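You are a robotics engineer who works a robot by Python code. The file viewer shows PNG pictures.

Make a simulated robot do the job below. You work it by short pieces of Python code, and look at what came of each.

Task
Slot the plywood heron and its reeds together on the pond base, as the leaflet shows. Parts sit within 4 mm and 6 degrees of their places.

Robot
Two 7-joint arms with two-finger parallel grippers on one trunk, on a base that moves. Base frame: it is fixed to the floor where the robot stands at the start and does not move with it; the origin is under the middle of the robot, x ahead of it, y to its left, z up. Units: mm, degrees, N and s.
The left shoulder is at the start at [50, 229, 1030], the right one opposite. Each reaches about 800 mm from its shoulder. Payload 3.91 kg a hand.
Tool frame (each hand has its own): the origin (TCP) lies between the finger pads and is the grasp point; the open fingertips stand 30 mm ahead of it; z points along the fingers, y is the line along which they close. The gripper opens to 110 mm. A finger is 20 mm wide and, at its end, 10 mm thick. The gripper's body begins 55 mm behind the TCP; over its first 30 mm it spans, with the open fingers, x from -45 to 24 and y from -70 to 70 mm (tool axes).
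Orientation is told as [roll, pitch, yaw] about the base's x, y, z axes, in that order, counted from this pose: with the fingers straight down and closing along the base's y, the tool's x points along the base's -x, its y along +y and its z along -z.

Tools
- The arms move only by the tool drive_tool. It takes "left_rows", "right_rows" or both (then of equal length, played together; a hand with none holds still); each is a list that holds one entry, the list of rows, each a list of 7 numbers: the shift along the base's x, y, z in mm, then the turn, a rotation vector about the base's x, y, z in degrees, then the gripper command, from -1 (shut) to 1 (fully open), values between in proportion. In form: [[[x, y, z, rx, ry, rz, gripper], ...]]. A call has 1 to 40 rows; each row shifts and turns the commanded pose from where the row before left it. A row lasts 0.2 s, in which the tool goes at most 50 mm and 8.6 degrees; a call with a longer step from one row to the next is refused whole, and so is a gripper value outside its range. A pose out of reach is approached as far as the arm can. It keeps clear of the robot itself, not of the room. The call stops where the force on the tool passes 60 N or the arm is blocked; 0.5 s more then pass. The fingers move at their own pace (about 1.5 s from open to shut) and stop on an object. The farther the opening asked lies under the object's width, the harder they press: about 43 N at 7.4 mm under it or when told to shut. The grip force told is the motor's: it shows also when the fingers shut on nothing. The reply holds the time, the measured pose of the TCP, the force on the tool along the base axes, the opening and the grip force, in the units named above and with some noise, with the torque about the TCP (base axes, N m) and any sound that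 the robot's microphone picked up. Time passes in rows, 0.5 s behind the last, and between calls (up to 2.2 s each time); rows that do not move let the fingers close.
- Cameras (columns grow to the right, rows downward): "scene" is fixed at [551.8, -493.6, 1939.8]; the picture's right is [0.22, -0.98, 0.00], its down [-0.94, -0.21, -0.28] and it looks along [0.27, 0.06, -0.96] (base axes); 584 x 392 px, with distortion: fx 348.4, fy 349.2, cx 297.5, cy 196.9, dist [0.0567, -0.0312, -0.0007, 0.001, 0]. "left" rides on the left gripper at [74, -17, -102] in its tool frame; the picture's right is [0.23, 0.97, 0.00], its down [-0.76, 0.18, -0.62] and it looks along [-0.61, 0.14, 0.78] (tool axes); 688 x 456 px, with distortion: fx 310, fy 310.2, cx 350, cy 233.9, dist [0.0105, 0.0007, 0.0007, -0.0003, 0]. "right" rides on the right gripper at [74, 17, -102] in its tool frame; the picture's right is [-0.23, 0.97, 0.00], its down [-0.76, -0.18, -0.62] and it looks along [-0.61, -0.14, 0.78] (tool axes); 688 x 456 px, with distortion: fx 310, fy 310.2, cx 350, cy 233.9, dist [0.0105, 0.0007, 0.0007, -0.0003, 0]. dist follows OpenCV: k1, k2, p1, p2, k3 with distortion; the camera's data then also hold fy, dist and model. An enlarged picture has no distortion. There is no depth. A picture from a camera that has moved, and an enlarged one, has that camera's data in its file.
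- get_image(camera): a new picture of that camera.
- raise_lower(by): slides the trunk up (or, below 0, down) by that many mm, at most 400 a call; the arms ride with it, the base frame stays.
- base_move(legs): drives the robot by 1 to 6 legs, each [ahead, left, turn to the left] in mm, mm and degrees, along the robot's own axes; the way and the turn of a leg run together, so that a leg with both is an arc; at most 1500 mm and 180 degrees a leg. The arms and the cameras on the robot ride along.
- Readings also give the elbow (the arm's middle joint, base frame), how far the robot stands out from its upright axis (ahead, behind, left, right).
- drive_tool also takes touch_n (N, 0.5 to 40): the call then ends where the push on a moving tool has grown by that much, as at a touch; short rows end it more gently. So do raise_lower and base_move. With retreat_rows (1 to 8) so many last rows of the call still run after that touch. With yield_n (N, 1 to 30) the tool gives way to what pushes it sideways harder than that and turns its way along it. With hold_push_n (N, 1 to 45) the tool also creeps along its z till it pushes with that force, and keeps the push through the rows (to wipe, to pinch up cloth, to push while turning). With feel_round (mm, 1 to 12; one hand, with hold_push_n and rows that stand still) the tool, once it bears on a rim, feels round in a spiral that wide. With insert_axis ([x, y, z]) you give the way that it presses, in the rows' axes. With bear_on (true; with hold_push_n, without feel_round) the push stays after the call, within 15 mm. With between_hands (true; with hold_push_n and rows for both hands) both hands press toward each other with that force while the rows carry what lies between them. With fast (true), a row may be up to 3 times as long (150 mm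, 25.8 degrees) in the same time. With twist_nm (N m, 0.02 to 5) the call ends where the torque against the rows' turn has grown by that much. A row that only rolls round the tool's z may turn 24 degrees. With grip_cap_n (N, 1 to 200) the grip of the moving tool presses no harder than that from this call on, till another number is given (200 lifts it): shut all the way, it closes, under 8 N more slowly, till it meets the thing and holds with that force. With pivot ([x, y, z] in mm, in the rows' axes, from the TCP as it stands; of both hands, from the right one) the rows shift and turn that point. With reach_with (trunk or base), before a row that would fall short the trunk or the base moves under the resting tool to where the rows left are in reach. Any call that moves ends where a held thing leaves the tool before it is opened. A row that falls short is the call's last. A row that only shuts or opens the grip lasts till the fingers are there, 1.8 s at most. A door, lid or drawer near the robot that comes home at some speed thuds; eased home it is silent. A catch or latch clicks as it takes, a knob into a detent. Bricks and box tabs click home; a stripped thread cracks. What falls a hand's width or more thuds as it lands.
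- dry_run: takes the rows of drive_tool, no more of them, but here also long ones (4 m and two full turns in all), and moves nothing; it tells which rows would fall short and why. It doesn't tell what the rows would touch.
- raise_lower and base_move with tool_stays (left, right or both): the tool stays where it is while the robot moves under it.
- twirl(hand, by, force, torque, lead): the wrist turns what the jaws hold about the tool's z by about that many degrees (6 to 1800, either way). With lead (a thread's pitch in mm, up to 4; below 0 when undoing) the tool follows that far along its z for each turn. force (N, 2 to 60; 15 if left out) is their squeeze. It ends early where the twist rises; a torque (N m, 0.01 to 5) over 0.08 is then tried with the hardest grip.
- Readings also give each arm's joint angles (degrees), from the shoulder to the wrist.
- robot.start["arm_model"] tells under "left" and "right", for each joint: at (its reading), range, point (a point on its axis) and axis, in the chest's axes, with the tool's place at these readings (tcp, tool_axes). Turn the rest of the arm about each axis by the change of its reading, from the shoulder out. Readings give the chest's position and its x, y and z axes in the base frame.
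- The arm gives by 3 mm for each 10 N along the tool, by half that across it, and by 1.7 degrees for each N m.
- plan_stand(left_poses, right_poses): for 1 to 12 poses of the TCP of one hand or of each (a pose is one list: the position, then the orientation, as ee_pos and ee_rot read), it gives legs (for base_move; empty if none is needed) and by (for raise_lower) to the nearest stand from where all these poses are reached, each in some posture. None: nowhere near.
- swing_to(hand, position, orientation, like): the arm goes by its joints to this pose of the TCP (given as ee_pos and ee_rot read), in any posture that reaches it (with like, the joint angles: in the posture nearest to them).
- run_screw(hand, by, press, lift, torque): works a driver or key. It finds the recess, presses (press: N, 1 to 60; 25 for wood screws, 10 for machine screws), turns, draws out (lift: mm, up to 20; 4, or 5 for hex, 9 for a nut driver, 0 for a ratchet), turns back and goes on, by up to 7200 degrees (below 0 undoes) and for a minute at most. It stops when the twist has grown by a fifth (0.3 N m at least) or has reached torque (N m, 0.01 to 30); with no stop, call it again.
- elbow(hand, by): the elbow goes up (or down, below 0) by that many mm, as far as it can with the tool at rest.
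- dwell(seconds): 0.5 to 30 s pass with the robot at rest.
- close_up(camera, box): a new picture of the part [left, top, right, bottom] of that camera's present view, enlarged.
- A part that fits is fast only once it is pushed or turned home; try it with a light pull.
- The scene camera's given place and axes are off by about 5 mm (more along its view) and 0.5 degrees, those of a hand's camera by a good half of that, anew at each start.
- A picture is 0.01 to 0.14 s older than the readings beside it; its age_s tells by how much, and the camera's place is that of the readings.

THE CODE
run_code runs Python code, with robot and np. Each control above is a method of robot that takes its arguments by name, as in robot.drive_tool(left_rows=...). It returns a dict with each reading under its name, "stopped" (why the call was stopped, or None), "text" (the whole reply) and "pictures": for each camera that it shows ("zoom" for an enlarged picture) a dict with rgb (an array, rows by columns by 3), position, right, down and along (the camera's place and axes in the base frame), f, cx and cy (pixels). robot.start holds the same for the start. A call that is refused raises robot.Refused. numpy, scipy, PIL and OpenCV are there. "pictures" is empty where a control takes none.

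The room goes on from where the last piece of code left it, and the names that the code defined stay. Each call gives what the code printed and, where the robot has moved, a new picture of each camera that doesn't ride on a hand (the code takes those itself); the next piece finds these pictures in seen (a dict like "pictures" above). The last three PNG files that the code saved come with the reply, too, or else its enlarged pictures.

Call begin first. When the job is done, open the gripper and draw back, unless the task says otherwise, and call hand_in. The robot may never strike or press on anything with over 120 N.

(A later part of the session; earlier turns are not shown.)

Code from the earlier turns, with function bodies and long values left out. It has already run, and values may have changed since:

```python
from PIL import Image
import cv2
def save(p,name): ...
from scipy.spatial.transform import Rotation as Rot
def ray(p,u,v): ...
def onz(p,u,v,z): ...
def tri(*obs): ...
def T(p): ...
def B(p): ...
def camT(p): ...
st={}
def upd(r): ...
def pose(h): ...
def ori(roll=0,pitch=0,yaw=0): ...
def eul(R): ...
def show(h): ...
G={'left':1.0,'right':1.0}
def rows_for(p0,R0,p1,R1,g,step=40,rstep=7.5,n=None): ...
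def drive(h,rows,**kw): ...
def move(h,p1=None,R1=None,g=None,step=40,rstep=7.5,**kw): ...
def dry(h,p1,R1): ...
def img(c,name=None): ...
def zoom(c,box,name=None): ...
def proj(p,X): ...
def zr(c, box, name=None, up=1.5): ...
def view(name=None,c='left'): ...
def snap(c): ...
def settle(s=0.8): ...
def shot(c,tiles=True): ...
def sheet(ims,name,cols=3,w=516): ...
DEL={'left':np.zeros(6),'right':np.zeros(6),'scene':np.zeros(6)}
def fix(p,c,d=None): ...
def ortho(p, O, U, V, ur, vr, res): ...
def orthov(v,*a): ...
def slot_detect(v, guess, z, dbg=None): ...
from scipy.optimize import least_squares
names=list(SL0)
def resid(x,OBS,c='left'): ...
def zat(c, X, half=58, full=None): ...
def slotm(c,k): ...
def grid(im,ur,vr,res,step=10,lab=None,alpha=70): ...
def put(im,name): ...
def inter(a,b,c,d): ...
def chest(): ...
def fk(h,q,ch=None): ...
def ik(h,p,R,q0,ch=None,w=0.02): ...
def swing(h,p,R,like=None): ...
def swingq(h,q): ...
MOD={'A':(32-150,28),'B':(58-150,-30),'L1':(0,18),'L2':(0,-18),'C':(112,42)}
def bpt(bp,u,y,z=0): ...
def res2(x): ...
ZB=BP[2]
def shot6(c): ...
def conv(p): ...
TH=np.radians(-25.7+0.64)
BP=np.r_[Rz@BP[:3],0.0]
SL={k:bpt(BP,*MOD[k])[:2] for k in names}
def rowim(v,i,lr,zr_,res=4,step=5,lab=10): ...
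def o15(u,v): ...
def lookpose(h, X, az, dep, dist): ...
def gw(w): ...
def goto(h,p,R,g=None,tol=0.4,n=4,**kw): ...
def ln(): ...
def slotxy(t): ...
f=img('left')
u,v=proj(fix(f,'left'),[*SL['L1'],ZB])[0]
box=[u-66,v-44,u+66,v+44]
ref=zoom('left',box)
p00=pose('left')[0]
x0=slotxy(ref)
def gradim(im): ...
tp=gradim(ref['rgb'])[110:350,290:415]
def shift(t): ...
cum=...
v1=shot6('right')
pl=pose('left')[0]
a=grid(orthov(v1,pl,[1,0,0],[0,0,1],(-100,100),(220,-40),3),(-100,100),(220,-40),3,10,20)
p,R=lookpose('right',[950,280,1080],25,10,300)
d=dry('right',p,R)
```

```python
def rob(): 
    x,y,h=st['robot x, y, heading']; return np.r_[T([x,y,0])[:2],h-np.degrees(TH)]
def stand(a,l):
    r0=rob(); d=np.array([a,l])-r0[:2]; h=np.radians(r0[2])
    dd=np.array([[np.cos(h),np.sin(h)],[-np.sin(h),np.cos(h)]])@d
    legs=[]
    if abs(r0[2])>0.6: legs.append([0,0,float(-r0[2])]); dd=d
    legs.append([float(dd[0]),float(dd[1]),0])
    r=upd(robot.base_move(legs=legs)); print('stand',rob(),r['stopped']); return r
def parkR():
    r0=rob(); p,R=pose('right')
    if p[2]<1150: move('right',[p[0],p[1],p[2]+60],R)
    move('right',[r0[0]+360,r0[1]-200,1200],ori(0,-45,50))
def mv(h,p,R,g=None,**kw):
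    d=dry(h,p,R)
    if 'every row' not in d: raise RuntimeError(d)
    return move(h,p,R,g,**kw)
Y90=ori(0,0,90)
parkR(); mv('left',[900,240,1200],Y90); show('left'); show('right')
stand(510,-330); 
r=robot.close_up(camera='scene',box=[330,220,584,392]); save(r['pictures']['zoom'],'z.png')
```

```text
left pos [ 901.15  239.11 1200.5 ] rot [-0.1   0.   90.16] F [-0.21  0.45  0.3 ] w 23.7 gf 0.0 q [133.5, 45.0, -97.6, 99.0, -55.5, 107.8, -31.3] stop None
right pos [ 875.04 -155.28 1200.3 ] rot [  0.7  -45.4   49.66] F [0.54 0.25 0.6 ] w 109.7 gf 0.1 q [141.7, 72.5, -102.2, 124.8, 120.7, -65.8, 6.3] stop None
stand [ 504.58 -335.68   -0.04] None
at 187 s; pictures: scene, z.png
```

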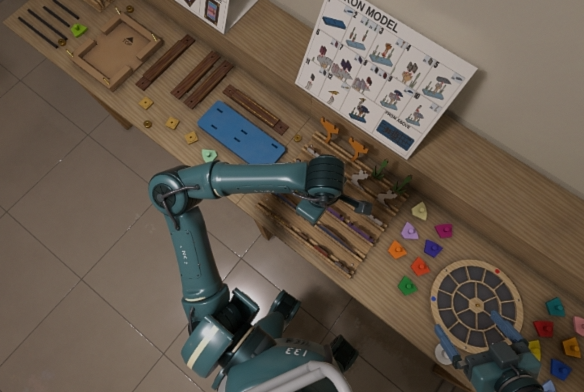

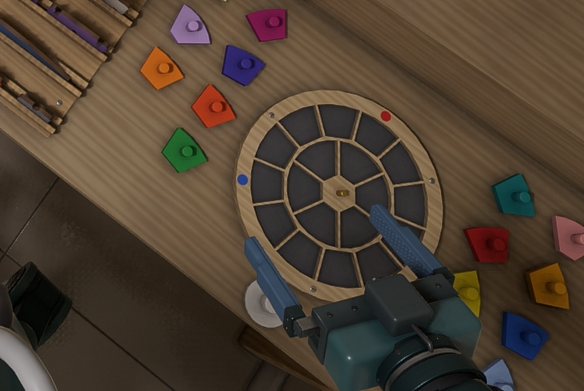

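```python
from scipy.ndimage import map_coordinates
RL=np.array([[0,-1,0],[1,0,0],[0,0,1.]]).T      # long parts: s,n,h axes as columns
RC=np.array([[1,0,0],[0,1,0],[0,0,1.]]).T       # cross parts (rack part turned by +90)
RC2=np.array([[-1,0,0],[0,-1,0],[0,0,1.]]).T    # turned by -90
class Part:
    def __init__(s,name,loops,P,R,th=6.0,faces=(-1,1),n0=0):
        s.name=name; s.P=np.array(P,float); s.R=np.array(R,float); s.th=th; s.faces=faces; s.n0=n0; s.shape(loops)
    def shape(s,loops):
        if np.ndim(loops[0])==1: loops=[loops]
        s.loops=[np.array(l,float) for l in loops]
        a=np.vstack(s.loops); s.lo=a.min(0)-1; s.hi=a.max(0)+1
        m=np.zeros((np.ceil((s.hi-s.lo)*8).astype(int)+1)[::-1],np.uint8)
        for i,l in enumerate(s.loops): cv2.fillPoly(m,[np.round((l-s.lo)*8).astype(np.int32)],1 if i==0 else 0)
        s.mask=cv2.erode(m,np.ones((5,5),np.uint8))
        pts=[];dirs=[]
        def seg(a,b,sp=1.0):
            L=np.linalg.norm(b-a)
            if L<1.2: return
            n=max(1,int(L/sp)); t=(np.arange(n)+.5)/n
            t=t[(t*L>0.4)&((1-t)*L>0.4)]
            pts.extend(a+(b-a)*t[:,None]); dirs.extend([(b-a)/L]*len(t))
        for l in s.loops:
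            for i in range(len(l)):
                a,b,c=l[i],l[(i+1)%len(l)],l[i-1]
                for f in s.faces: seg(np.array([a[0],s.n0+f*s.th/2,a[1]]),np.array([b[0],s.n0+f*s.th/2,b[1]]))
                u,v=b-a,a-c; cs=u@v/np.linalg.norm(u)/np.linalg.norm(v)
                if len(s.faces)==2 and cs<0.85: seg(np.array([a[0],s.n0-s.th/2,a[1]]),np.array([a[0],s.n0+s.th/2,a[1]]))
        s.pts=np.array(pts); s.dirs=np.array(dirs)
    def w(s,x): return s.P+np.array(x,float)@s.R.T
    def blocks(s,o,X):
        a=(o-s.P)@s.R; b=(X-s.P)@s.R; d=b-a; d[np.abs(d)<1e-9]=1e-9
        lo=np.array([s.lo[0],s.n0-s.th/2+.15,s.lo[1]]); hi=np.array([s.hi[0],s.n0+s.th/2-.15,s.hi[1]])
        t1=(lo-a)/d;t2=(hi-a)/d; ti=np.maximum(np.minimum(t1,t2).max(1),0); to=np.minimum(np.maximum(t1,t2).min(1),1)
        out=np.zeros(len(X),bool); k=np.where(to>ti)[0]
        if len(k):
            t=ti[k,None]+(to-ti)[k,None]*np.linspace(0,1,40)
            u=np.clip(np.round((a[0]+d[k,0,None]*t-s.lo[0])*8).astype(int),0,s.mask.shape[1]-1); v=np.clip(np.round((a[2]+d[k,2,None]*t-s.lo[1])*8).astype(int),0,s.mask.shape[0]-1)
            out[k]=s.mask[v,u].any(1)
        return out
def sym(half): return [(-x,y) for x,y in half[::-1] if x>0]+list(half)
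def rect(x,y,w,h): return [(x-w/2,y-h/2),(x+w/2,y-h/2),(x+w/2,y+h/2),(x-w/2,y+h/2)]
def handparts(h):
    p,R=pose(h); w=st[h+'_grip_width']/2; o=[]
    for sg in(-1,1):
        o.append(Part('f',[(-11,32),(11,32),(13,-55),(-13,-55)],p,R,th=17,n0=sg*(w+7.5)))
    o.append(Part('b',[(-46,-54),(26,-54),(26,-100),(-46,-100)],p,R,th=114))
    return o
BASE=Part('base',[[(-150,-50),(-142,-58),(142,-58),(150,-50),(150,50),(142,58),(-142,58),(-150,50)]]+[rect(*MOD[k],23.9,8.1) for k in names],BP[:3],np.array([[0,-1,0],[0,0,-1],[1,0,0.]]).T,th=24,faces=(-1,),n0=12)
def visible(ob,q,occ,sel=None):
    X=ob.w(ob.pts); k=np.ones(len(X),bool) if sel is None else sel(X)
    k&=((X-q['position'])@q['along']>20)
    uv=proj(q,X); H,W=q['rgb'].shape[:2]
    k&=(uv[:,0]>6)&(uv[:,1]>6)&(uv[:,0]<W-7)&(uv[:,1]<H-7)
    idx=np.where(k)[0]
    for o in occ:
        if len(idx): idx=idx[~o.blocks(q['position'],X[idx])]
    if len(idx)==0: return idx,np.zeros((0,2)),np.zeros((0,2))
    t=proj(q,X[idx]+0.3*ob.dirs[idx]@ob.R.T)-uv[idx]; L=np.linalg.norm(t,axis=1)
    sc=q['f']/((X[idx]-q['position'])@q['along'])*0.3; g=L>0.2*sc
    t=t/L[:,None]
    return idx[g],uv[idx][g],np.stack([-t[:,1],t[:,0]],1)[g]
def grads(p,sig):
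    key='g%g'%sig
    if key not in p:
        I=np.sqrt(p['rgb'].astype(np.float32)+8)*8; I=cv2.GaussianBlur(I,(0,0),sig)
        p[key]=(cv2.Sobel(I,cv2.CV_32F,1,0)/8*sig,cv2.Sobel(I,cv2.CV_32F,0,1)/8*sig)
    return p[key]
def resp(p,sig,uv,nr):
    gx,gy=grads(p,sig); sh=uv.shape[:-1]; m=uv.reshape(-1,uv.shape[-2],2).astype(np.float32)
    a=cv2.remap(gx,m[...,0],m[...,1],cv2.INTER_LINEAR); b=cv2.remap(gy,m[...,0],m[...,1],cv2.INTER_LINEAR)
    return np.linalg.norm(a*nr[None,:,0,None]+b*nr[None,:,1,None],axis=-1).reshape(sh)
def overlay(p,q,obs,occ,up=1.5,rot=True,cols=((255,0,0),(0,255,255),(255,255,0),(255,0,255),(0,255,0))):
    im=cv2.resize(p['rgb'],None,fx=up,fy=up,interpolation=cv2.INTER_CUBIC)
    for j,ob in enumerate(obs):
        idx,uv,nr=visible(ob,q,occ)
        for x in uv: cv2.circle(im,(int(round(((x[0]+.5)*up-.5)*16)),int(round(((x[1]+.5)*up-.5)*16))),12,cols[j%len(cols)],-1,cv2.LINE_AA,4)
    return np.ascontiguousarray(im[::-1,::-1]) if rot else im
def fit(pics,obs,occ,pri,search=3.0,campri=(0.6,0.1),sel=None,verbose=True):
    # pics: [(picture,camera)], obs: parts (moved in place), pri: [(sigma shift (3), sigma turn (3))]; returns the adjusted cameras
    cams=sorted({id(p['position']) and (c,tuple(np.round(p['position'],1))) for p,c in pics}); ci=[cams.index((c,tuple(np.round(p['position'],1)))) for p,c in pics]
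    P0=[(o.P.copy(),o.R.copy()) for o in obs]; no=len(obs); x=np.zeros(6*(no+len(cams)))
    sg=np.concatenate([np.r_[np.broadcast_to(a,3),np.broadcast_to(b,3)] for a,b in pri]+[[campri[0]]*3+[campri[1]]*3]*len(cams))
    def setx(x):
        for j,o in enumerate(obs):
            o.P=P0[j][0]+x[6*j:6*j+3]; o.R=Rot.from_rotvec(x[6*j+3:6*j+6],degrees=True).as_matrix()@P0[j][1]
        return [fix(p,c,DEL[c]+x[6*(no+k):6*(no+k)+6]) for (p,c),k in zip(pics,ci)]
    for it in range(4):
        Q=setx(x); M=[]; info=[]
        for i,((p,c),q) in enumerate(zip(pics,Q)):
            for j,o in enumerate(obs):
                idx,uv,nr=visible(o,q,occ,sel)
                if len(idx)<12: continue
                sc=q['f']/np.median((o.w(o.pts[idx])-q['position'])@q['along']); sh=np.zeros(2)
                if it==0 and search>0:
                    k=np.arange(0,len(idx),max(1,len(idx)//250)); stp=max(1.0,search*sc/22)
                    g=np.arange(-search*sc,search*sc+.1,stp); S=np.stack(np.meshgrid(g,g),-1).reshape(-1,2)
                    r_=np.tanh(resp(p,1.5,uv[k][None]+S[:,None],nr[k])/5).mean(1)*(1-0.12*(S**2).sum(1)/(search*sc)**2); sh=S[r_.argmax()]
                K=[max(4,0.8*sc),max(3,0.5*sc),2.5,2.0][it]; ts=np.arange(-K,K+.01,0.25)
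                r_=resp(p,1.0,(uv+sh)[None]+ts[:,None,None]*nr[None],nr); b=(r_*(1-0.4*(ts[:,None]/K)**2)).argmax(0); n_=np.arange(len(b))
                for _ in range(3):
                    up=r_[np.minimum(b+1,len(ts)-1),n_]>r_[b,n_]; dn=r_[np.maximum(b-1,0),n_]>r_[b,n_]; b=np.clip(b+up-(dn&~up),0,len(ts)-1)
                s_=r_[b,n_]; ok=(b>0)&(b<len(ts)-1)&(s_>1.0)
                if ok.sum()<8: continue
                w=np.sqrt(np.tanh(s_[ok]/4))/np.sqrt(max(1,ok.sum()/25))
                M.append((i,j,o.pts[idx][ok],(uv+sh+ts[b][:,None]*nr)[ok],nr[ok],w,sc)); info.append((c,o.name,int(ok.sum()),len(idx)))
        def f(x,split=False):
            Q=setx(x); out=[]
            for i,j,pt,tg,nr,w,sc in M:
                e=((proj(Q[i],obs[j].w(pt))-tg)*nr).sum(1)
                out.append(e/sc if split else w*np.sign(e)*np.sqrt(2*np.log1p((e/0.9)**2/2)+1e-12))
            return out if split else np.concatenate(out+[x/sg])
        if it==0:
            def f0(x):
                Q=setx(x); return np.concatenate([w*((proj(Q[i],obs[j].w(pt))-tg)*nr).sum(1)/1.5 for i,j,pt,tg,nr,w,sc in M]+[x/sg])
            x=least_squares(f0,x,max_nfev=8).x
        x=least_squares(f,x,max_nfev=15).x
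    if verbose: print('fit',[(a,b,n,m,round(float(np.median(np.abs(e))),2)) for (a,b,n,m),e in zip(info,f(x,True))],'cam',x[6*no:].round(2))
    return setx(x)
def tilt(o,R0): return Rot.from_matrix(o.R@R0.T).as_rotvec(degrees=True)
reedT=sym([(3.5,0),(3.5,-8),(7,-14),(7,-38),(3.5,-44),(3.5,-135),(4.3,-135),(19,-73),(16.3,-142)])
PT={}
PT['reedA']=Part('reedA',reedT,[1165.5,-182,1024],RL)
PT['reedC']=Part('reedC',reedT,[1165.5,-262,1024],RL)
stand(565,-335)
mv('left',[1120,-200,1110],ori(0,0,50)); show('left'); settle()
f=img('left'); t=zat('left',[1165,-182,970],110,f)
Q=fit([(t,'left')],[PT['reedA']],[PT['reedA']]+handparts('left'),[((2,2,2),(1,1,.3))],search=5)
print(PT['reedA'].P,tilt(PT['reedA'],RL))
put(overlay(t,Q[0],[PT['reedA']],[PT['reedA']]),'a.png')
```

```text
stand [ 566.94 -334.     -0.24] None
left pos [1118.89 -199.89 1109.5 ] rot [ 0.2   0.1  49.96] F [ 0.12 -0.72 -1.  ] w 23.7 gf 0.1 q [113.0, 21.0, -98.1, 63.8, -70.8, 100.0, -87.1] stop None
fit [('left', 'reedA', 653, 697, 0.08)] cam [ 0.03  0.19  0.08 -0.02  0.01 -0.  ]
[1164.81 -184.07 1023.39] [ 0.4  -0.42 -0.02]
at 190 s; pictures: scene, a.png
```

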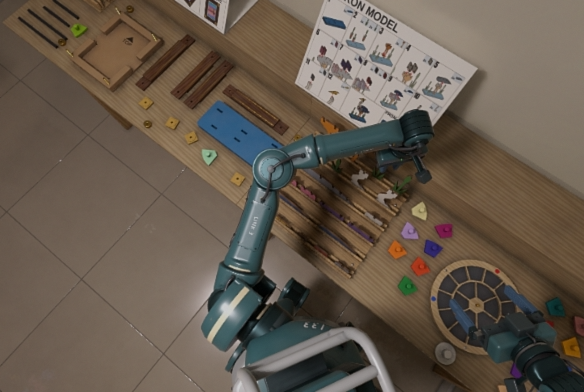

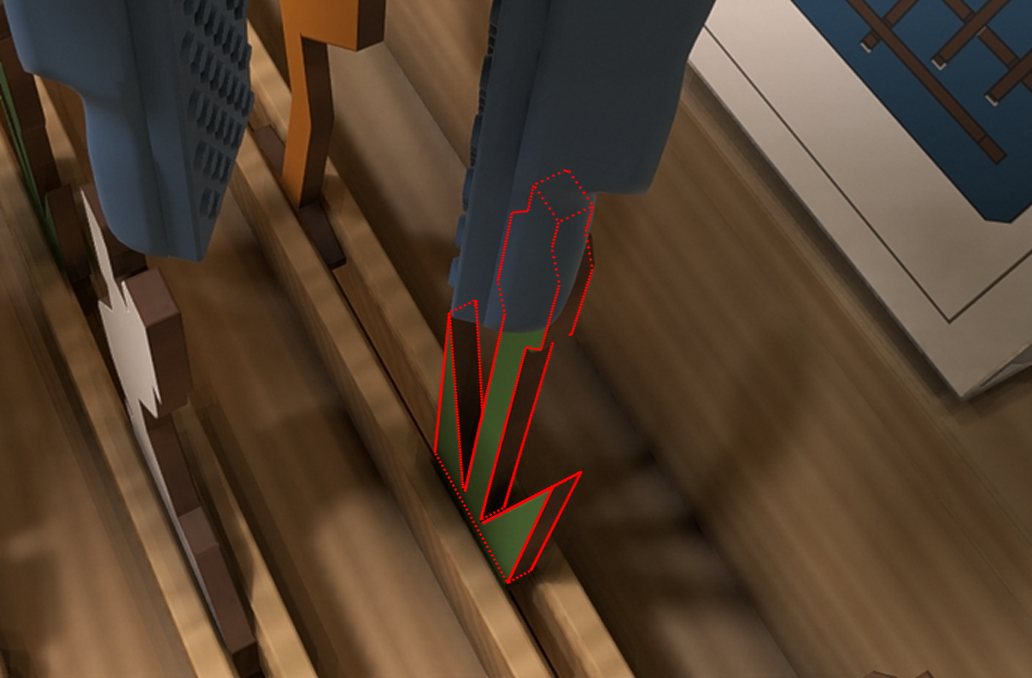

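```python
def FT(h='left',s=1.0):
    settle(s); return T(st[h+'_ft_force']),T(st[h+'_torque'])
mv('left',[1165,-205,1085],Y90); settle(); t2=zat('left',[1165,-183,1000],90)
PT['reedA'].P=np.array([1165.5,-182,1024]);PT['reedA'].R=RL.copy()
Q=fit([(t,'left'),(t2,'left')],[PT['reedA']],[PT['reedA']]+handparts('left'),[((2,2,2),(1,1,.3))],search=5)
print(PT['reedA'].P,tilt(PT['reedA'],RL))
a=overlay(t2,Q[1],[PT['reedA']],[PT['reedA']],1)
g=PT['reedA'].w([0,0,-25]); 
mv('left',[g[0],g[1],1075],Y90); mv('left',[g[0],g[1],1015],Y90,step=15,touch_n=6); show('left'); print(FT())
t3=zat('left',[1165,-183,985],110)
put(np.hstack([a,t3['rgb'][::-1,::-1]]),'a.png')
```

```text
fit [('left', 'reedA', 715, 794, 0.08), ('left', 'reedA', 518, 579, 0.06)] cam [ 0.43 -0.17 -0.05  0.04  0.07  0.02 -0.59  0.03 -0.01  0.   -0.09 -0.03]
[1164.22 -184.17 1024.46] [ 0.14  0.02 -0.02]
left pos [1166.04 -183.14 1014.3 ] rot [ 0.   -0.1  89.96] F [-0.28 -0.35  0.3 ] w 23.7 gf 0.0 q [105.3, 18.3, -105.8, 54.9, -71.9, 89.6, -55.5] stop None
(array([-0.34, -1.15, -0.5 ]), array([ 0.01, -0.05,  0.01]))
at 197 s; pictures: scene, a.png
```

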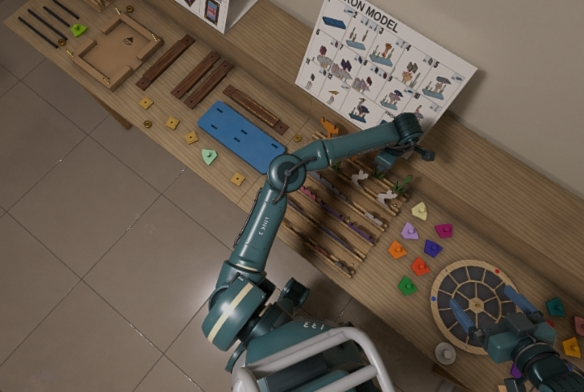

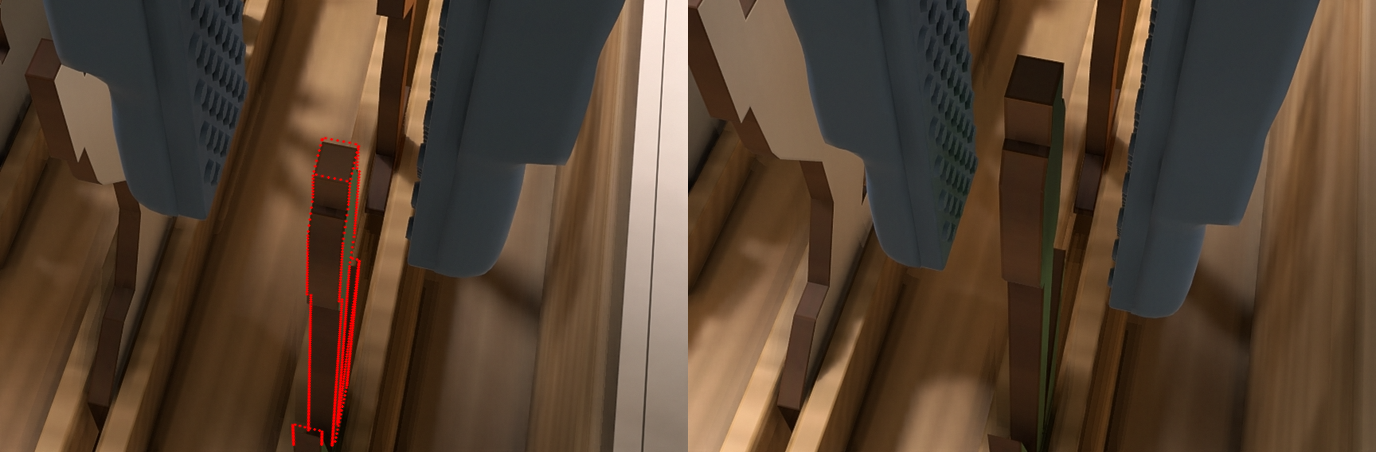

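```python
def step(d=(0,0,0),rv=(0,0,0),n=1,h='left',**kw):
    return drive(h,[[*map(float,B(d)/n),*map(float,B(rv)/n),G[h]]]*n,**kw)
def grip(w,h='left',**kw):
    G[h]=-1.0 if w is None else gw(w); return drive(h,[[0,0,0,0,0,0,G[h]]]*2,**kw)
HELD={}
def attach(name):
    p,R=pose('left'); o=PT[name]; HELD.update(name=name,p=R.T@(o.P-p),R=R.T@o.R)
def sync():
    p,R=pose('left'); o=PT[HELD['name']]; o.P=p+R@HELD['p']; o.R=R@HELD['R']; return o
grip(None); print(FT()); show('left'); attach('reedA'); HELD['p'][1]=0
step((0,0,10),n=4,touch_n=10); print(FT()); step((0,0,30),n=4); print(FT()); show('left')
mv('left',[1165,-184,1200],Y90); mv('left',[960,-150,1200],Y90); show('left')
stand(470,170)
```

```text
(array([-0.14, -0.18,  0.3 ]), array([-0.02,  0.04,  0.01]))
left pos [1166.03 -183.37 1014.7 ] rot [ 0.3  -0.4  89.96] F [-0.14 -0.18  0.3 ] w 4.9 gf 42.9 q [105.3, 17.8, -105.9, 54.3, -71.9, 90.2, -55.7] stop None
(array([0.6 , 0.61, 0.  ]), array([-0.01, -0.04,  0.03]))
(array([ 0.5 ,  0.12, -0.5 ]), array([ 0.  , -0.01, -0.01]))
left pos [1163.82 -184.29 1053.  ] rot [ 0.3  -0.4  89.96] F [ 0.5   0.12 -0.5 ] w 4.9 gf 43.2 q [108.3, 16.7, -104.6, 51.6, -70.9, 94.4, -56.7] stop None
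Traceback (most recent call last):
  File "code43", line 13, in <module>
    mv('left',[1165,-184,1200],Y90); mv('left',[960,-150,1200],Y90); show('left')
    ~~^^^^^^^^^^^^^^^^^^^^^^^^^^^^^
  File "code40", line 17, in mv
    if 'every row' not in d: raise RuntimeError(d)
                             ^^^^^^^^^^^^^^^^^^^^^
RuntimeError: left hand would fall short: row 3 (row 3: joint 6 at its end (1 is at the shoulder); short by 6.0 mm and 0.0 degrees; the last pose is in reach with the trunk moved by 150.0 mm; with reach_with the robot looks for a place from which the rows are in reach)
at 203 s; pictures: scene
```

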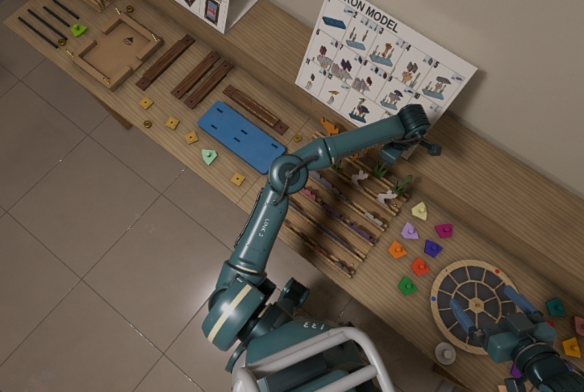

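```python
upd(robot.raise_lower(by=80)); show('left')
mv('left',[1164,-184,1200],Y90); mv('left',[990,-150,1200],Y90); show('left')
stand(470,170); show('left'); show('right')
mv('left',[950,300,1130],Y90)
for az,dep,dist in [(20,15,260),(30,15,260),(40,15,260),(40,25,260)]:
    p,R=lookpose('right',[950,300,1010],az,dep,dist); print(az,p,eul(R),dry('right',p,R)[:200])
```

```text
left pos [1165.45 -183.53 1132.7 ] rot [ 0.3  -0.4  89.96] F [ 0.54  0.03 -0.6 ] w 4.9 gf 43.0 q [108.4, 16.7, -104.6, 51.5, -70.9, 94.5, -56.8] stop None
left pos [ 990.86 -148.7  1199.  ] rot [-0.1   0.1  89.96] F [-0.52  0.64 -0.7 ] w 4.9 gf 43.2 q [124.3, 43.1, -100.7, 100.8, -63.2, 98.3, -32.7] stop None
stand [469.03 172.39  -0.14] None
left pos [ 893.27  359.83 1199.8 ] rot [ 0.1   0.   89.66] F [-0.42 -0.53 -0.3 ] w 4.9 gf 43.1 q [124.3, 43.1, -100.7, 100.8, -63.2, 98.3, -32.7] stop None
right pos [ 834.49  -18.03 1280.5 ] rot [  0.6  -45.5   50.56] F [ 0.43 -0.68  0.4 ] w 109.7 gf 0.0 q [141.9, 72.1, -101.7, 124.1, 121.2, -66.4, 6.3] stop None
20 [ 835.69  250.45 1081.27] [  0.   -56.    24.32] every row is in reach
30 [ 846.03  231.36 1081.27] [  0.   -56.    34.32] every row is in reach
40 [ 859.53  214.34 1081.27] [  0.   -56.    44.32] every row is in reach
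40 [ 870.11  223.92 1101.82] [ -0.  -46.   44.6] every row is in reach
at 213 s; pictures: scene
```

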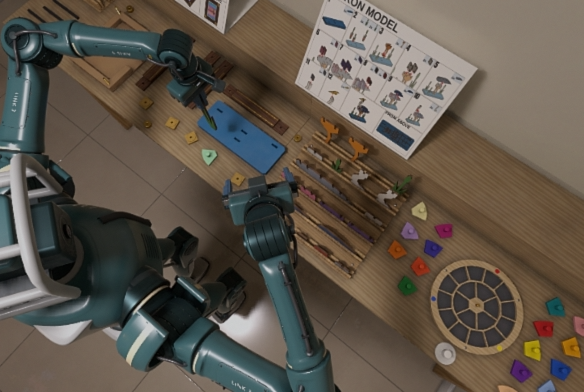

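```python
def look(X,az,dep,dist,via=None):
    p,R=lookpose('right',X,az,dep,dist); mv('right',p,R); settle(0.6); print('viewer',pose('right')[0],'elbow',T(st['right_elbow']))
mv('left',[1035.6,374.8,1070],Y90)
look([1035.6,374.8,930],20,18,270); show('left')
o=sync(); f=img('right'); t=zat('right',o.w([0,0,-130]),70,f)
Q=fit([(t,'right')],[o],[o]+handparts('left'),[((1.5,1.5,1.5),(.5,1,.3))],search=5,sel=lambda X:X[:,2]>o.P[2]-140)
print(o.P,tilt(o,RL))
def face(o,q,ur,vr,res=8,side=-1,st_=2,lab=10):
    im,_=ortho(q,o.w([0,side*3,0]),o.R[:,0],o.R[:,2],ur,vr,res); im=grid(im,ur,vr,res,st_,lab,60)
    for l in o.loops:
        pts=np.stack([np.abs(l[:,0]-ur[0]+1000*np.sign(ur[1]-ur[0]))-1000,vr[0]-l[:,1]],1)*res
        cv2.polylines(im,[np.round(pts*16).astype(np.int32)],True,(255,0,0),1,cv2.LINE_AA,4)
    return im
put(face(o,Q[0],(-40,40),(-110,-190),10),'a.png'); Image.fromarray(f['rgb'][::-1,::-1]).save('b.png')
```

```text
viewer [ 917.06  323.38 1010.6 ] elbow [ 815.29   -6.48 1257.8 ]
left pos [1034.55  376.66 1072.3 ] rot [-0.    0.1  90.26] F [-0.24 -0.44 -0.5 ] w 4.9 gf 43.1 q [106.5, 30.9, -107.2, 70.8, -73.9, 86.7, -52.1] stop None
fit [('right', 'reedA', 408, 416, 0.04)] cam [-0.14  0.21  0.08 -0.03 -0.03  0.01]
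[1033.76  376.87 1080.9 ] [-0.36 -0.32  0.41]
at 219 s; pictures: scene, a.png, b.png
```

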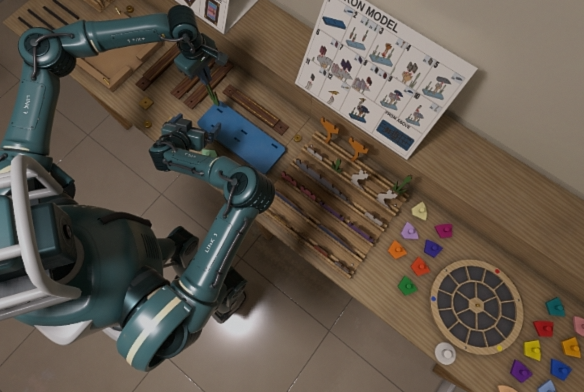

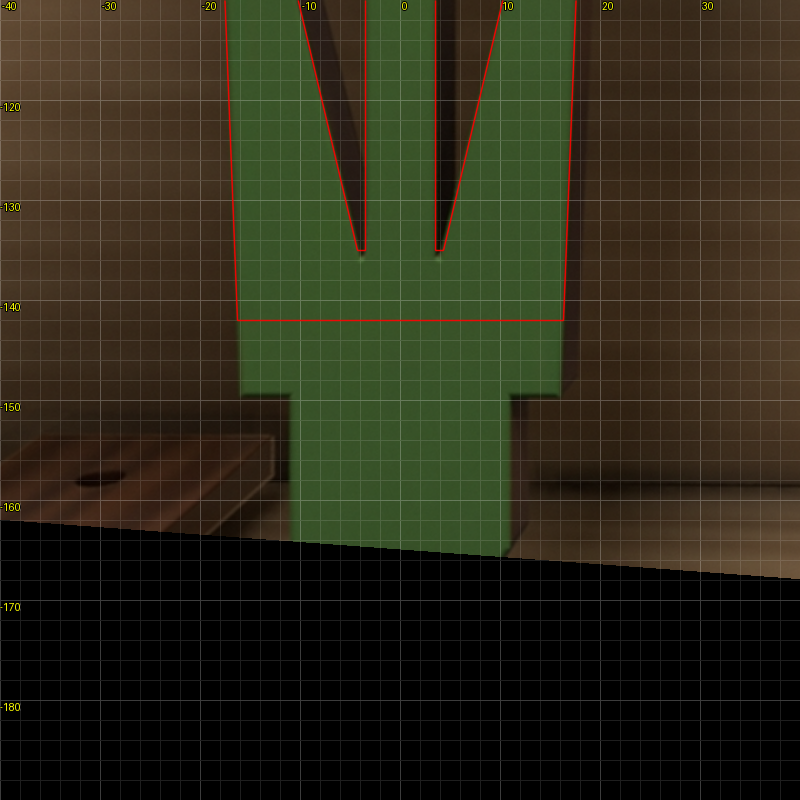

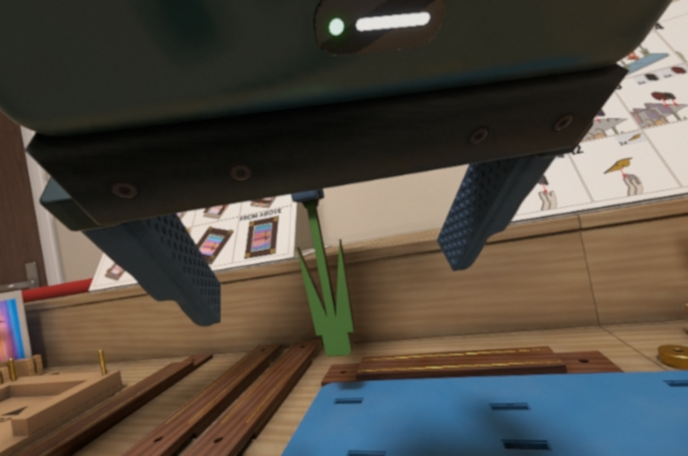

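```python
t=zat('right',o.w([0,0,-170]),60,f); q=dict(t); 
for k in ['position','right','down','along']: q[k]=Q[0][k]
a=face(o,q,(-25,25),(-140,-180),11.3)
tl=zat('left',o.w([0,0,-170]),57)
put(np.hstack([a[:452],tl['rgb'][::-1,::-1]]),'a.png')
```

```text
at 219 s; pictures: a.png
```

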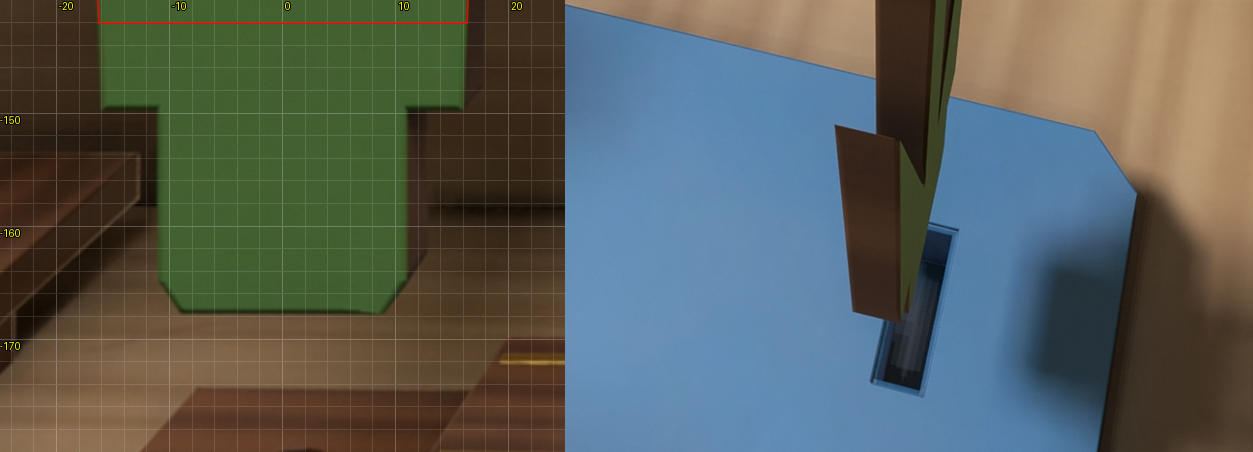

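```python
reedT=sym([(3.5,0),(3.5,-8),(7,-14),(7,-38),(3.5,-44),(3.5,-135.5),(4.2,-135.5),(19,-73),(16,-149.6),(11,-149.6),(11,-164.6),(9,-167.6)])
PT['reedA'].shape(reedT);PT['reedC'].shape(reedT)
RB=BASE.R.copy(); DONE=[]
def measure(tg,Xs,halfR=(60,130),halfL=(60,),search=3.0,hp=((1,1,1.2),(.3,.5,.3)),tp=((1,1,.7),(.2,.2,.2)),name='m.png',extra=(),sel=None,held=True):
    settle(0.6); obs=([sync()] if held else [])+list(tg); pics=[]
    for c,hs in(('right',halfR),('left',halfL)):
        if not hs: continue
        f=img(c)
        for k,hf in enumerate(hs): pics.append((zat(c,Xs[min(k,len(Xs)-1)],hf,f),c))
    occ=list({id(x):x for x in obs+DONE+[BASE]+list(extra)}.values())+handparts('left')+handparts('right')
    Q=fit(pics,obs,occ,([hp] if held else [])+[tp]*len(tg),search=search,sel=sel)
    if name:
        ims=[overlay(p,q,obs,occ,1) for (p,c),q in zip(pics,Q)]
        ims=[ims[0],ims[len(halfR)]] if halfR and halfL else ims[:2]
        put(np.hstack(ims),name)
    global LAST; LAST=(pics,Q)
    return obs[0]
def slotw(k): return BASE.w([MOD[k][0],0,MOD[k][1]])
attach('reedA'); HELD['p'][1]=0; print(HELD)
o=sync(); tip=o.w([0,0,-167.6]); step(slotw('A')+[0,0,6]-tip,n=4)
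o=measure([BASE],[slotw('A')+[0,0,8],slotw('A')+[0,0,50]])
print('off',o.w([0,0,-167.6])-slotw('A'),'tilt',tilt(o,RL),tilt(BASE,RB),BASE.P); show('left')
```

```text
{'name': 'reedA', 'p': array([-0.2,  0. , -8.6]), 'R': array([[ 1.  , -0.  , -0.  ],
       [-0.  , -1.  ,  0.01],
       [-0.  , -0.01, -1.  ]])}
fit [('right', 'reedA', 171, 180, 0.04), ('right', 'base', 173, 173, 0.04), ('right', 'reedA', 737, 786, 0.08), ('right', 'base', 216, 216, 0.16), ('left', 'reedA', 404, 419, 0.03), ('left', 'base', 109, 111, 0.03)] cam [-0.2  -0.27  0.29  0.08  0.01 -0.02 -0.27  0.41 -0.13 -0.03 -0.04  0.04]
off [-1.95 -2.47  5.72] tilt [-0.33 -0.1   0.28] [-0.06 -0.05 -0.03] [1008.02  258.11  874.43]
left pos [1034.68  374.73 1038.5 ] rot [-0.    0.1  90.26] F [ 0.04 -0.31  0.6 ] w 4.9 gf 43.2 q [103.3, 31.0, -108.0, 71.8, -75.7, 83.3, -51.3] stop None
at 220 s; pictures: scene, m.png
```

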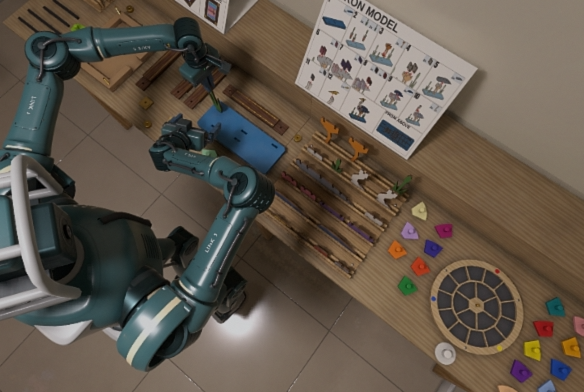

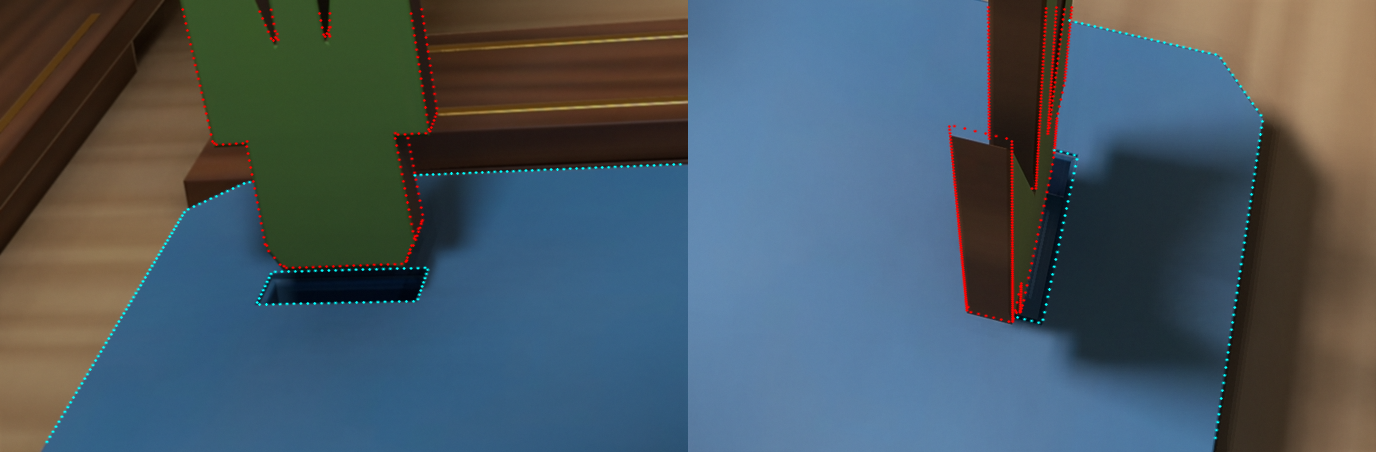

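```python
def servo(tg,ptfun,Xs,gap=2.5,tol=(0.45,0.7),n=5,Rdes=None,**kw):
    # ptfun(o) -> (point on the held part, its place on the target)
    for i in range(n):
        o=measure(tg,Xs,**kw); attach(o.name); a,b=ptfun(o); e=a-b
        rv=np.zeros(3) if Rdes is None else -tilt(o,Rdes())
        print('off',e,'turn needed',rv)
        if abs(e[0])<tol[0] and abs(e[1])<tol[1] and e[2]<gap+1.5 and np.abs(rv).max()<0.7: return True
        if i==n-1: break
        rv=np.where(np.abs(rv)>0.4,rv,0); p=pose('left')[0]
        d=-e+[0,0,gap]-(Rot.from_rotvec(rv,degrees=True).apply(a-p)-(a-p))
        step(d,rv,n=2)
    return False
attach('reedA'); step([1.95,2.47,-2.5],n=2)
print(servo([BASE],lambda o:(o.w([0,0,-167.6]),slotw('A')),[slotw('A')+[0,0,8],slotw('A')+[0,0,50]],Rdes=lambda:RL))
```

```text
fit [('right', 'reedA', 180, 192, 0.04), ('right', 'base', 171, 172, 0.04), ('right', 'reedA', 743, 793, 0.08), ('right', 'base', 216, 216, 0.16), ('left', 'reedA', 415, 439, 0.03), ('left', 'base', 118, 120, 0.04)] cam [-0.24  0.31  0.47 -0.04 -0.02 -0.03 -0.45  0.42 -0.14 -0.04 -0.06  0.02]
off [ 0.35 -0.78  3.78] turn needed [ 0.35  0.06 -0.2 ]
fit [('right', 'reedA', 191, 199, 0.05), ('right', 'base', 153, 153, 0.03), ('right', 'reedA', 745, 795, 0.09), ('right', 'base', 196, 196, 0.08), ('left', 'reedA', 411, 437, 0.03), ('left', 'base', 124, 125, 0.04)] cam [ 0.28  0.92  0.49 -0.12  0.01 -0.   -0.41  0.08 -0.19  0.   -0.04 -0.05]
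off [0.49 0.66 2.73] turn needed [ 0.43  0.13 -0.14]
fit [('right', 'reedA', 199, 207, 0.04), ('right', 'base', 154, 154, 0.04), ('right', 'reedA', 749, 798, 0.09), ('right', 'base', 196, 196, 0.09), ('left', 'reedA', 422, 445, 0.03), ('left', 'base', 119, 120, 0.03)] cam [-0.01  0.5   0.33 -0.05 -0.02  0.01 -0.74  0.28 -0.11 -0.02 -0.09 -0.01]
off [ 1.13 -0.39  1.53] turn needed [ 0.09  0.49 -0.18]
fit [('right', 'reedA', 192, 201, 0.07), ('right', 'base', 151, 152, 0.04), ('right', 'reedA', 740, 796, 0.08), ('right', 'base', 195, 195, 0.08), ('left', 'reedA', 404, 425, 0.03), ('left', 'base', 116, 117, 0.04)] cam [-0.45 -0.14  0.19  0.02 -0.04 -0.03 -0.36  0.22 -0.19 -0.01 -0.05  0.01]
off [-0.58 -0.01  2.69] turn needed [-0.01 -0.28 -0.17]
fit [('right', 'reedA', 191, 200, 0.05), ('right', 'base', 151, 152, 0.04), ('right', 'reedA', 742, 795, 0.08), ('right', 'base', 195, 195, 0.08), ('left', 'reedA', 403, 424, 0.03), ('left', 'base', 116, 117, 0.03)] cam [-0.34 -0.04  0.23  0.01 -0.04 -0.02 -0.22  0.2  -0.25 -0.   -0.03  0.01]
off [-0.61  0.02  2.65] turn needed [ 0.01 -0.29 -0.15]
False
at 227 s; pictures: scene, m.png
```

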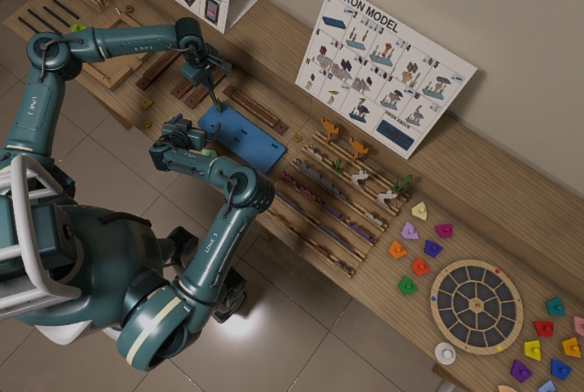

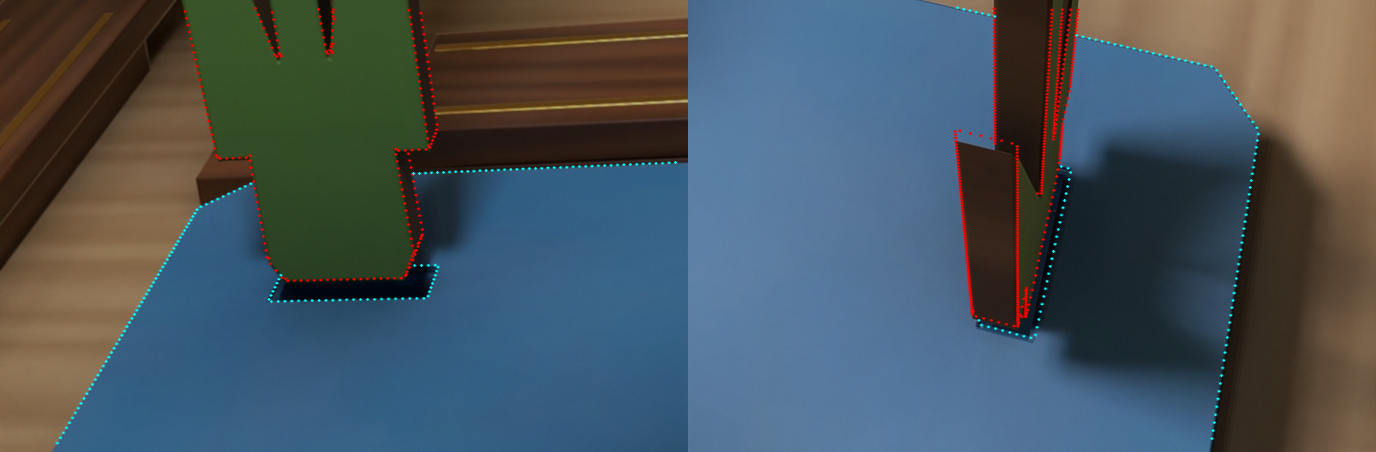

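```python
def down(total,stepmm=2,fmax=8,show_=True):
    z0=pose('left')[0][2]; done=0
    while done<total-1e-6:
        d=min(stepmm,total-done); r=step((0,0,-d),n=max(1,int(d/1.0)),touch_n=fmax); done+=d; sp=r['stopped']; snd=[l for l in r['text'].split('\n') if 'sound' in l.lower() or 'click' in l.lower()]
        F,M=FT(s=0.6)
        if show_: print('cmd %.1f dz %.1f'%(done,z0-pose('left')[0][2]),'F',F,'M',M,snd)
        if sp or F[2]>fmax: return False
    return True
print(FT()); print(down(10,2,6))
```

```text
(array([ 0.6 ,  0.83, -0.4 ]), array([-0.01,  0.02, -0.01]))
cmd 2.0 dz 2.1 F [-0.59 -0.39  1.  ] M [-0.01 -0.02  0.03] []
cmd 4.0 dz 5.3 F [-0.29 -0.8  -0.4 ] M [ 0.01 -0.04  0.  ] []
cmd 6.0 dz 5.5 F [-0.83  0.6  -0.3 ] M [ 0.   -0.01  0.  ] []
cmd 8.0 dz 8.8 F [-1.14  0.79  0.8 ] M [0.   0.01 0.  ] []
cmd 10.0 dz 11.2 F [ 0.89 -0.02  0.9 ] M [ 0.   -0.01  0.03] []
True
at 235 s; pictures: scene
```

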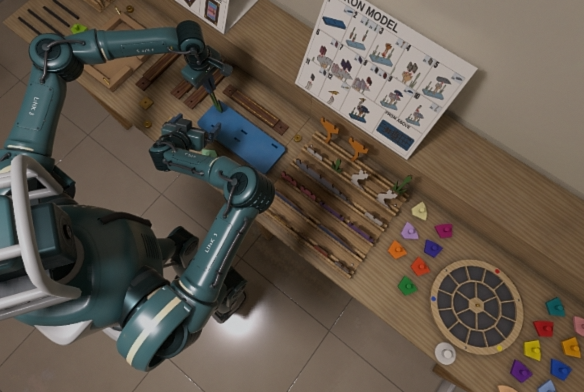

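```python
r=robot.dwell(seconds=1); print(r['text'][:600]); print([k for k in r])
print(down(14,2,8))
o=measure([BASE],[slotw('A')+[0,0,8],slotw('A')+[0,0,50]]); print(o.w([0,0,-149.6])-slotw('A'),tilt(o,RL))
```

```text
time: 235.8
left_ee_pos: [1098.6, -98.8, 1024.9]
left_ee_rot: [0.4, -0.4, 65.1]
left_ft_force: [0.0, -0.4, -0.8]
left_mean force: [-0.1, 0.01, -0.34]
left_torque: [-0.02, 0.0, 0.01]
left_grip_width: 4.9
left_grasp_force: 43.2
left_joint angles: [101.9, 30.5, -108.3, 70.7, -76.4, 82.5, -51.8]
left_elbow: [947.4, 153.9, 1253.0]
right_ee_pos: [967.7, -95.5, 1010.6]
right_ee_rot: [-0.1, -53.1, -0.9]
right_ft_force: [0.4, -0.2, -0.3]
right_mean force: [0.04, -0.05, -0.08]
right_torque: [-0.02, 0.01, -0.02]
right_grip_width: 109.7
right_grasp_force: 0.2
right_joint angles: [102.1, -6.0, -114.1, 101.
['stopped', 'text', 'time', 'left_ee_pos', 'left_ee_rot', 'left_ft_force', 'left_mean force', 'left_torque', 'left_grip_width', 'left_grasp_force', 'left_joint angles', 'left_elbow', 'right_ee_pos', 'right_ee_rot', 'right_ft_force', 'right_mean force', 'right_torque', 'right_grip_width', 'right_grasp_force', 'right_joint angles', 'right_elbow', 'trunk travel left (down, up)', 'robot x, y, heading', 'stands out', 'chest position', 'chest axes', 'pictures']
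cmd 2.0 dz 0.3 F [ 0.21 -0.45 -0.2 ] M [-0.   -0.01  0.01] []
cmd 4.0 dz 4.4 F [-0.07  0.63 -0.2 ] M [ 0.02 -0.01  0.01] []
cmd 6.0 dz 4.1 F [-0.22  0.23  0.1 ] M [ 0.07  0.06 -0.02] []
cmd 8.0 dz 6.2 F [0.5  0.12 1.6 ] M [-0.03 -0.04  0.  ] []
cmd 10.0 dz 9.4 F [ 0.17 -0.36 -0.5 ] M [-0.   -0.01 -0.02] []
cmd 12.0 dz 10.1 F [-0.02  0.98  4.5 ] M [ 0.03  0.05 -0.03] []
cmd 14.0 dz 10.1 F [-0.41  1.35  5.5 ] M [0.06 0.08 0.  ] []
True
fit [('right', 'reedA', 292, 299, 0.04), ('right', 'base', 125, 125, 0.04), ('right', 'reedA', 683, 736, 0.08), ('right', 'base', 168, 169, 0.08), ('left', 'reedA', 433, 473, 0.03), ('left', 'base', 100, 102, 0.03)] cam [-0.08  0.34  0.17 -0.02 -0.01  0.   -0.4   0.01 -0.03  0.01 -0.05 -0.01]
[-0.05  0.13  0.11] [0.06 0.23 0.17]
at 246 s; pictures: scene, m.png
```

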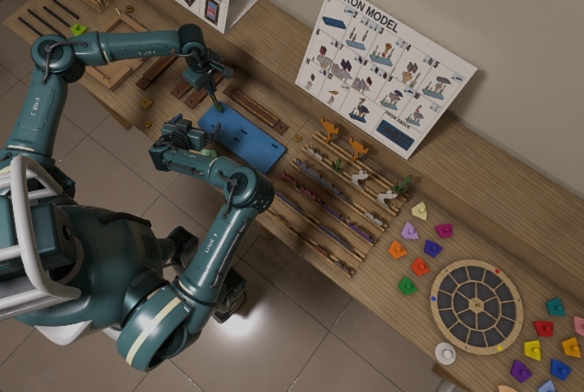

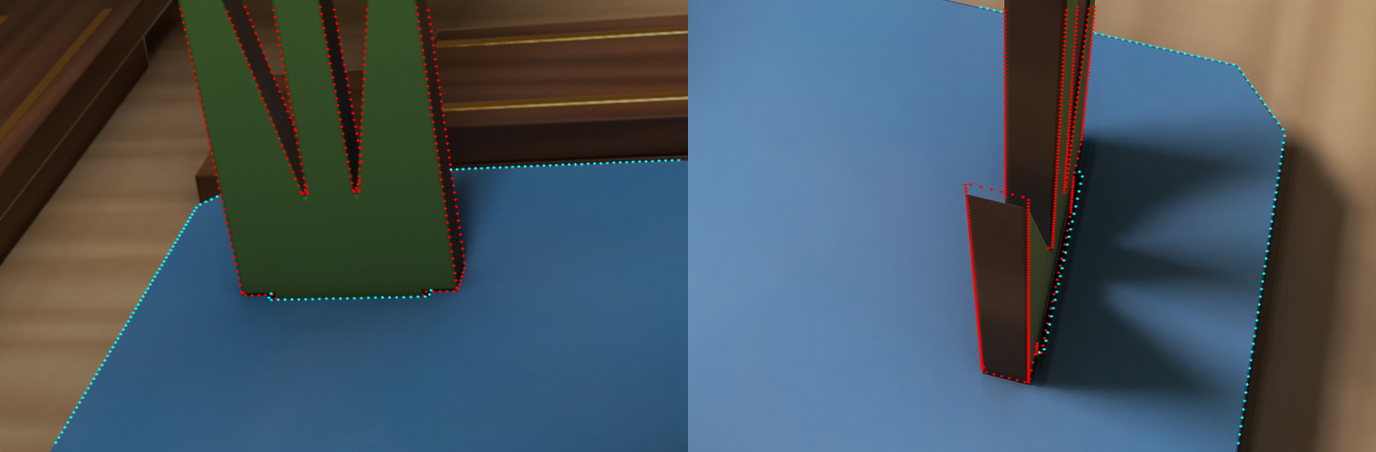

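```python
def FT(h='left',s=1.0):
    settle(s); return T(st[h+'_mean force']),T(st[h+'_torque'])
print(down(3,1.5,14))
for i in range(5):
    r=step((0,0,2),n=2); print(pose('left')[0],FT(),[l for l in r['text'].split('\n') if 'sound' in l.lower()])
o=measure([BASE],[slotw('A')+[0,0,8],slotw('A')+[0,0,50]],name=None); print(o.w([0,0,-149.6])-slotw('A'),tilt(o,RL),BASE.P)
Image.new('RGB',(8,8)).save('n.png')
```

```text
cmd 1.5 dz 0.0 F [-0.49  1.15  8.99] M [0.06 0.05 0.01] []
cmd 3.0 dz 0.0 F [-0.76  1.5  12.33] M [ 0.05  0.12 -0.02] []
True
[1037.39  375.78 1014.8 ] (array([-0.35,  0.05,  8.54]), array([0.03, 0.04, 0.01])) []
[1038.02  375.85 1014.8 ] (array([-0.52, -0.04,  5.48]), array([ 0.04,  0.07, -0.02])) []
[1037.92  375.58 1014.8 ] (array([-0.35,  0.4 ,  3.64]), array([ 0.02, -0.  , -0.01])) []
[1037.06  375.29 1016.9 ] (array([-0.18,  0.08,  0.1 ]), array([0.01, 0.  , 0.  ])) []
[1037.12  375.65 1019.3 ] (array([-0.03, -0.12,  0.08]), array([-0.01, -0.05,  0.01])) []
fit [('right', 'reedA', 265, 272, 0.04), ('right', 'base', 136, 136, 0.04), ('right', 'reedA', 693, 752, 0.08), ('right', 'base', 178, 179, 0.08), ('left', 'reedA', 430, 470, 0.03), ('left', 'base', 103, 104, 0.03)] cam [-0.28  0.43  0.17 -0.04 -0.05 -0.01 -0.39 -0.01 -0.25  0.02 -0.05 -0.01]
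[ 0.15 -0.01  4.09] [-0.04  0.31  0.22] [1007.6   257.77  874.04]
at 257 s; pictures: scene, n.png
```

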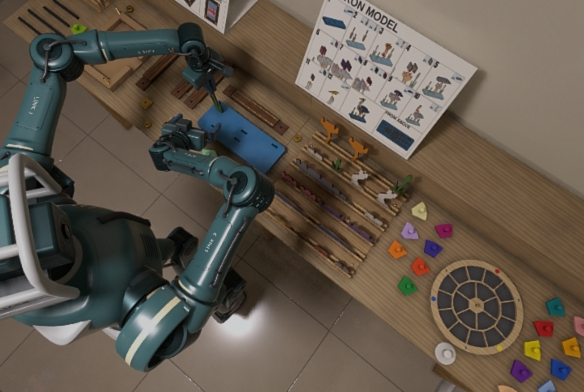

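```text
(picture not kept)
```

```python
print(down(6.5,1.5,4))
def release(w=20,up=60):
    nm=HELD['name']; o=sync(); grip(w); settle(0.5); step((0,0,up),n=int(np.ceil(up/8)),touch_n=5); 
    if o not in DONE: DONE.append(o)
    HELD.clear()
release()
o=measure([PT['reedA'],BASE],[slotw('A')+[0,0,8],slotw('A')+[0,0,70]],held=False,tp=((1,1,1),(.7,.7,.3)))
print(o.w([0,0,-149.6])-slotw('A'),tilt(o,RL))
```

```text
cmd 1.5 dz 1.9 F [-0.02 -0.09 -0.05] M [-0.02  0.01  0.  ] []
cmd 3.0 dz 3.4 F [ 0.07  0.06 -0.17] M [ 0.01 -0.   -0.05] []
cmd 4.5 dz 4.5 F [-0.61 -0.14  3.53] M [0.01 0.06 0.05] []
cmd 6.0 dz 4.5 F [ 0.28 -0.86  4.74] M [-0.04  0.04  0.02] []
False
fit [('right', 'reedA', 288, 296, 0.04), ('right', 'base', 127, 127, 0.04), ('right', 'reedA', 745, 814, 0.08), ('right', 'base', 108, 108, 0.09), ('left', 'reedA', 512, 537, 0.03), ('left', 'base', 124, 125, 0.04)] cam [-0.15  0.46  0.26 -0.05 -0.01  0.01 -0.7   0.02 -0.1   0.01 -0.09 -0.  ]
[-0.08  0.33  0.07] [-0.02  0.02  0.2 ]
at 266 s; pictures: scene, m.png
```

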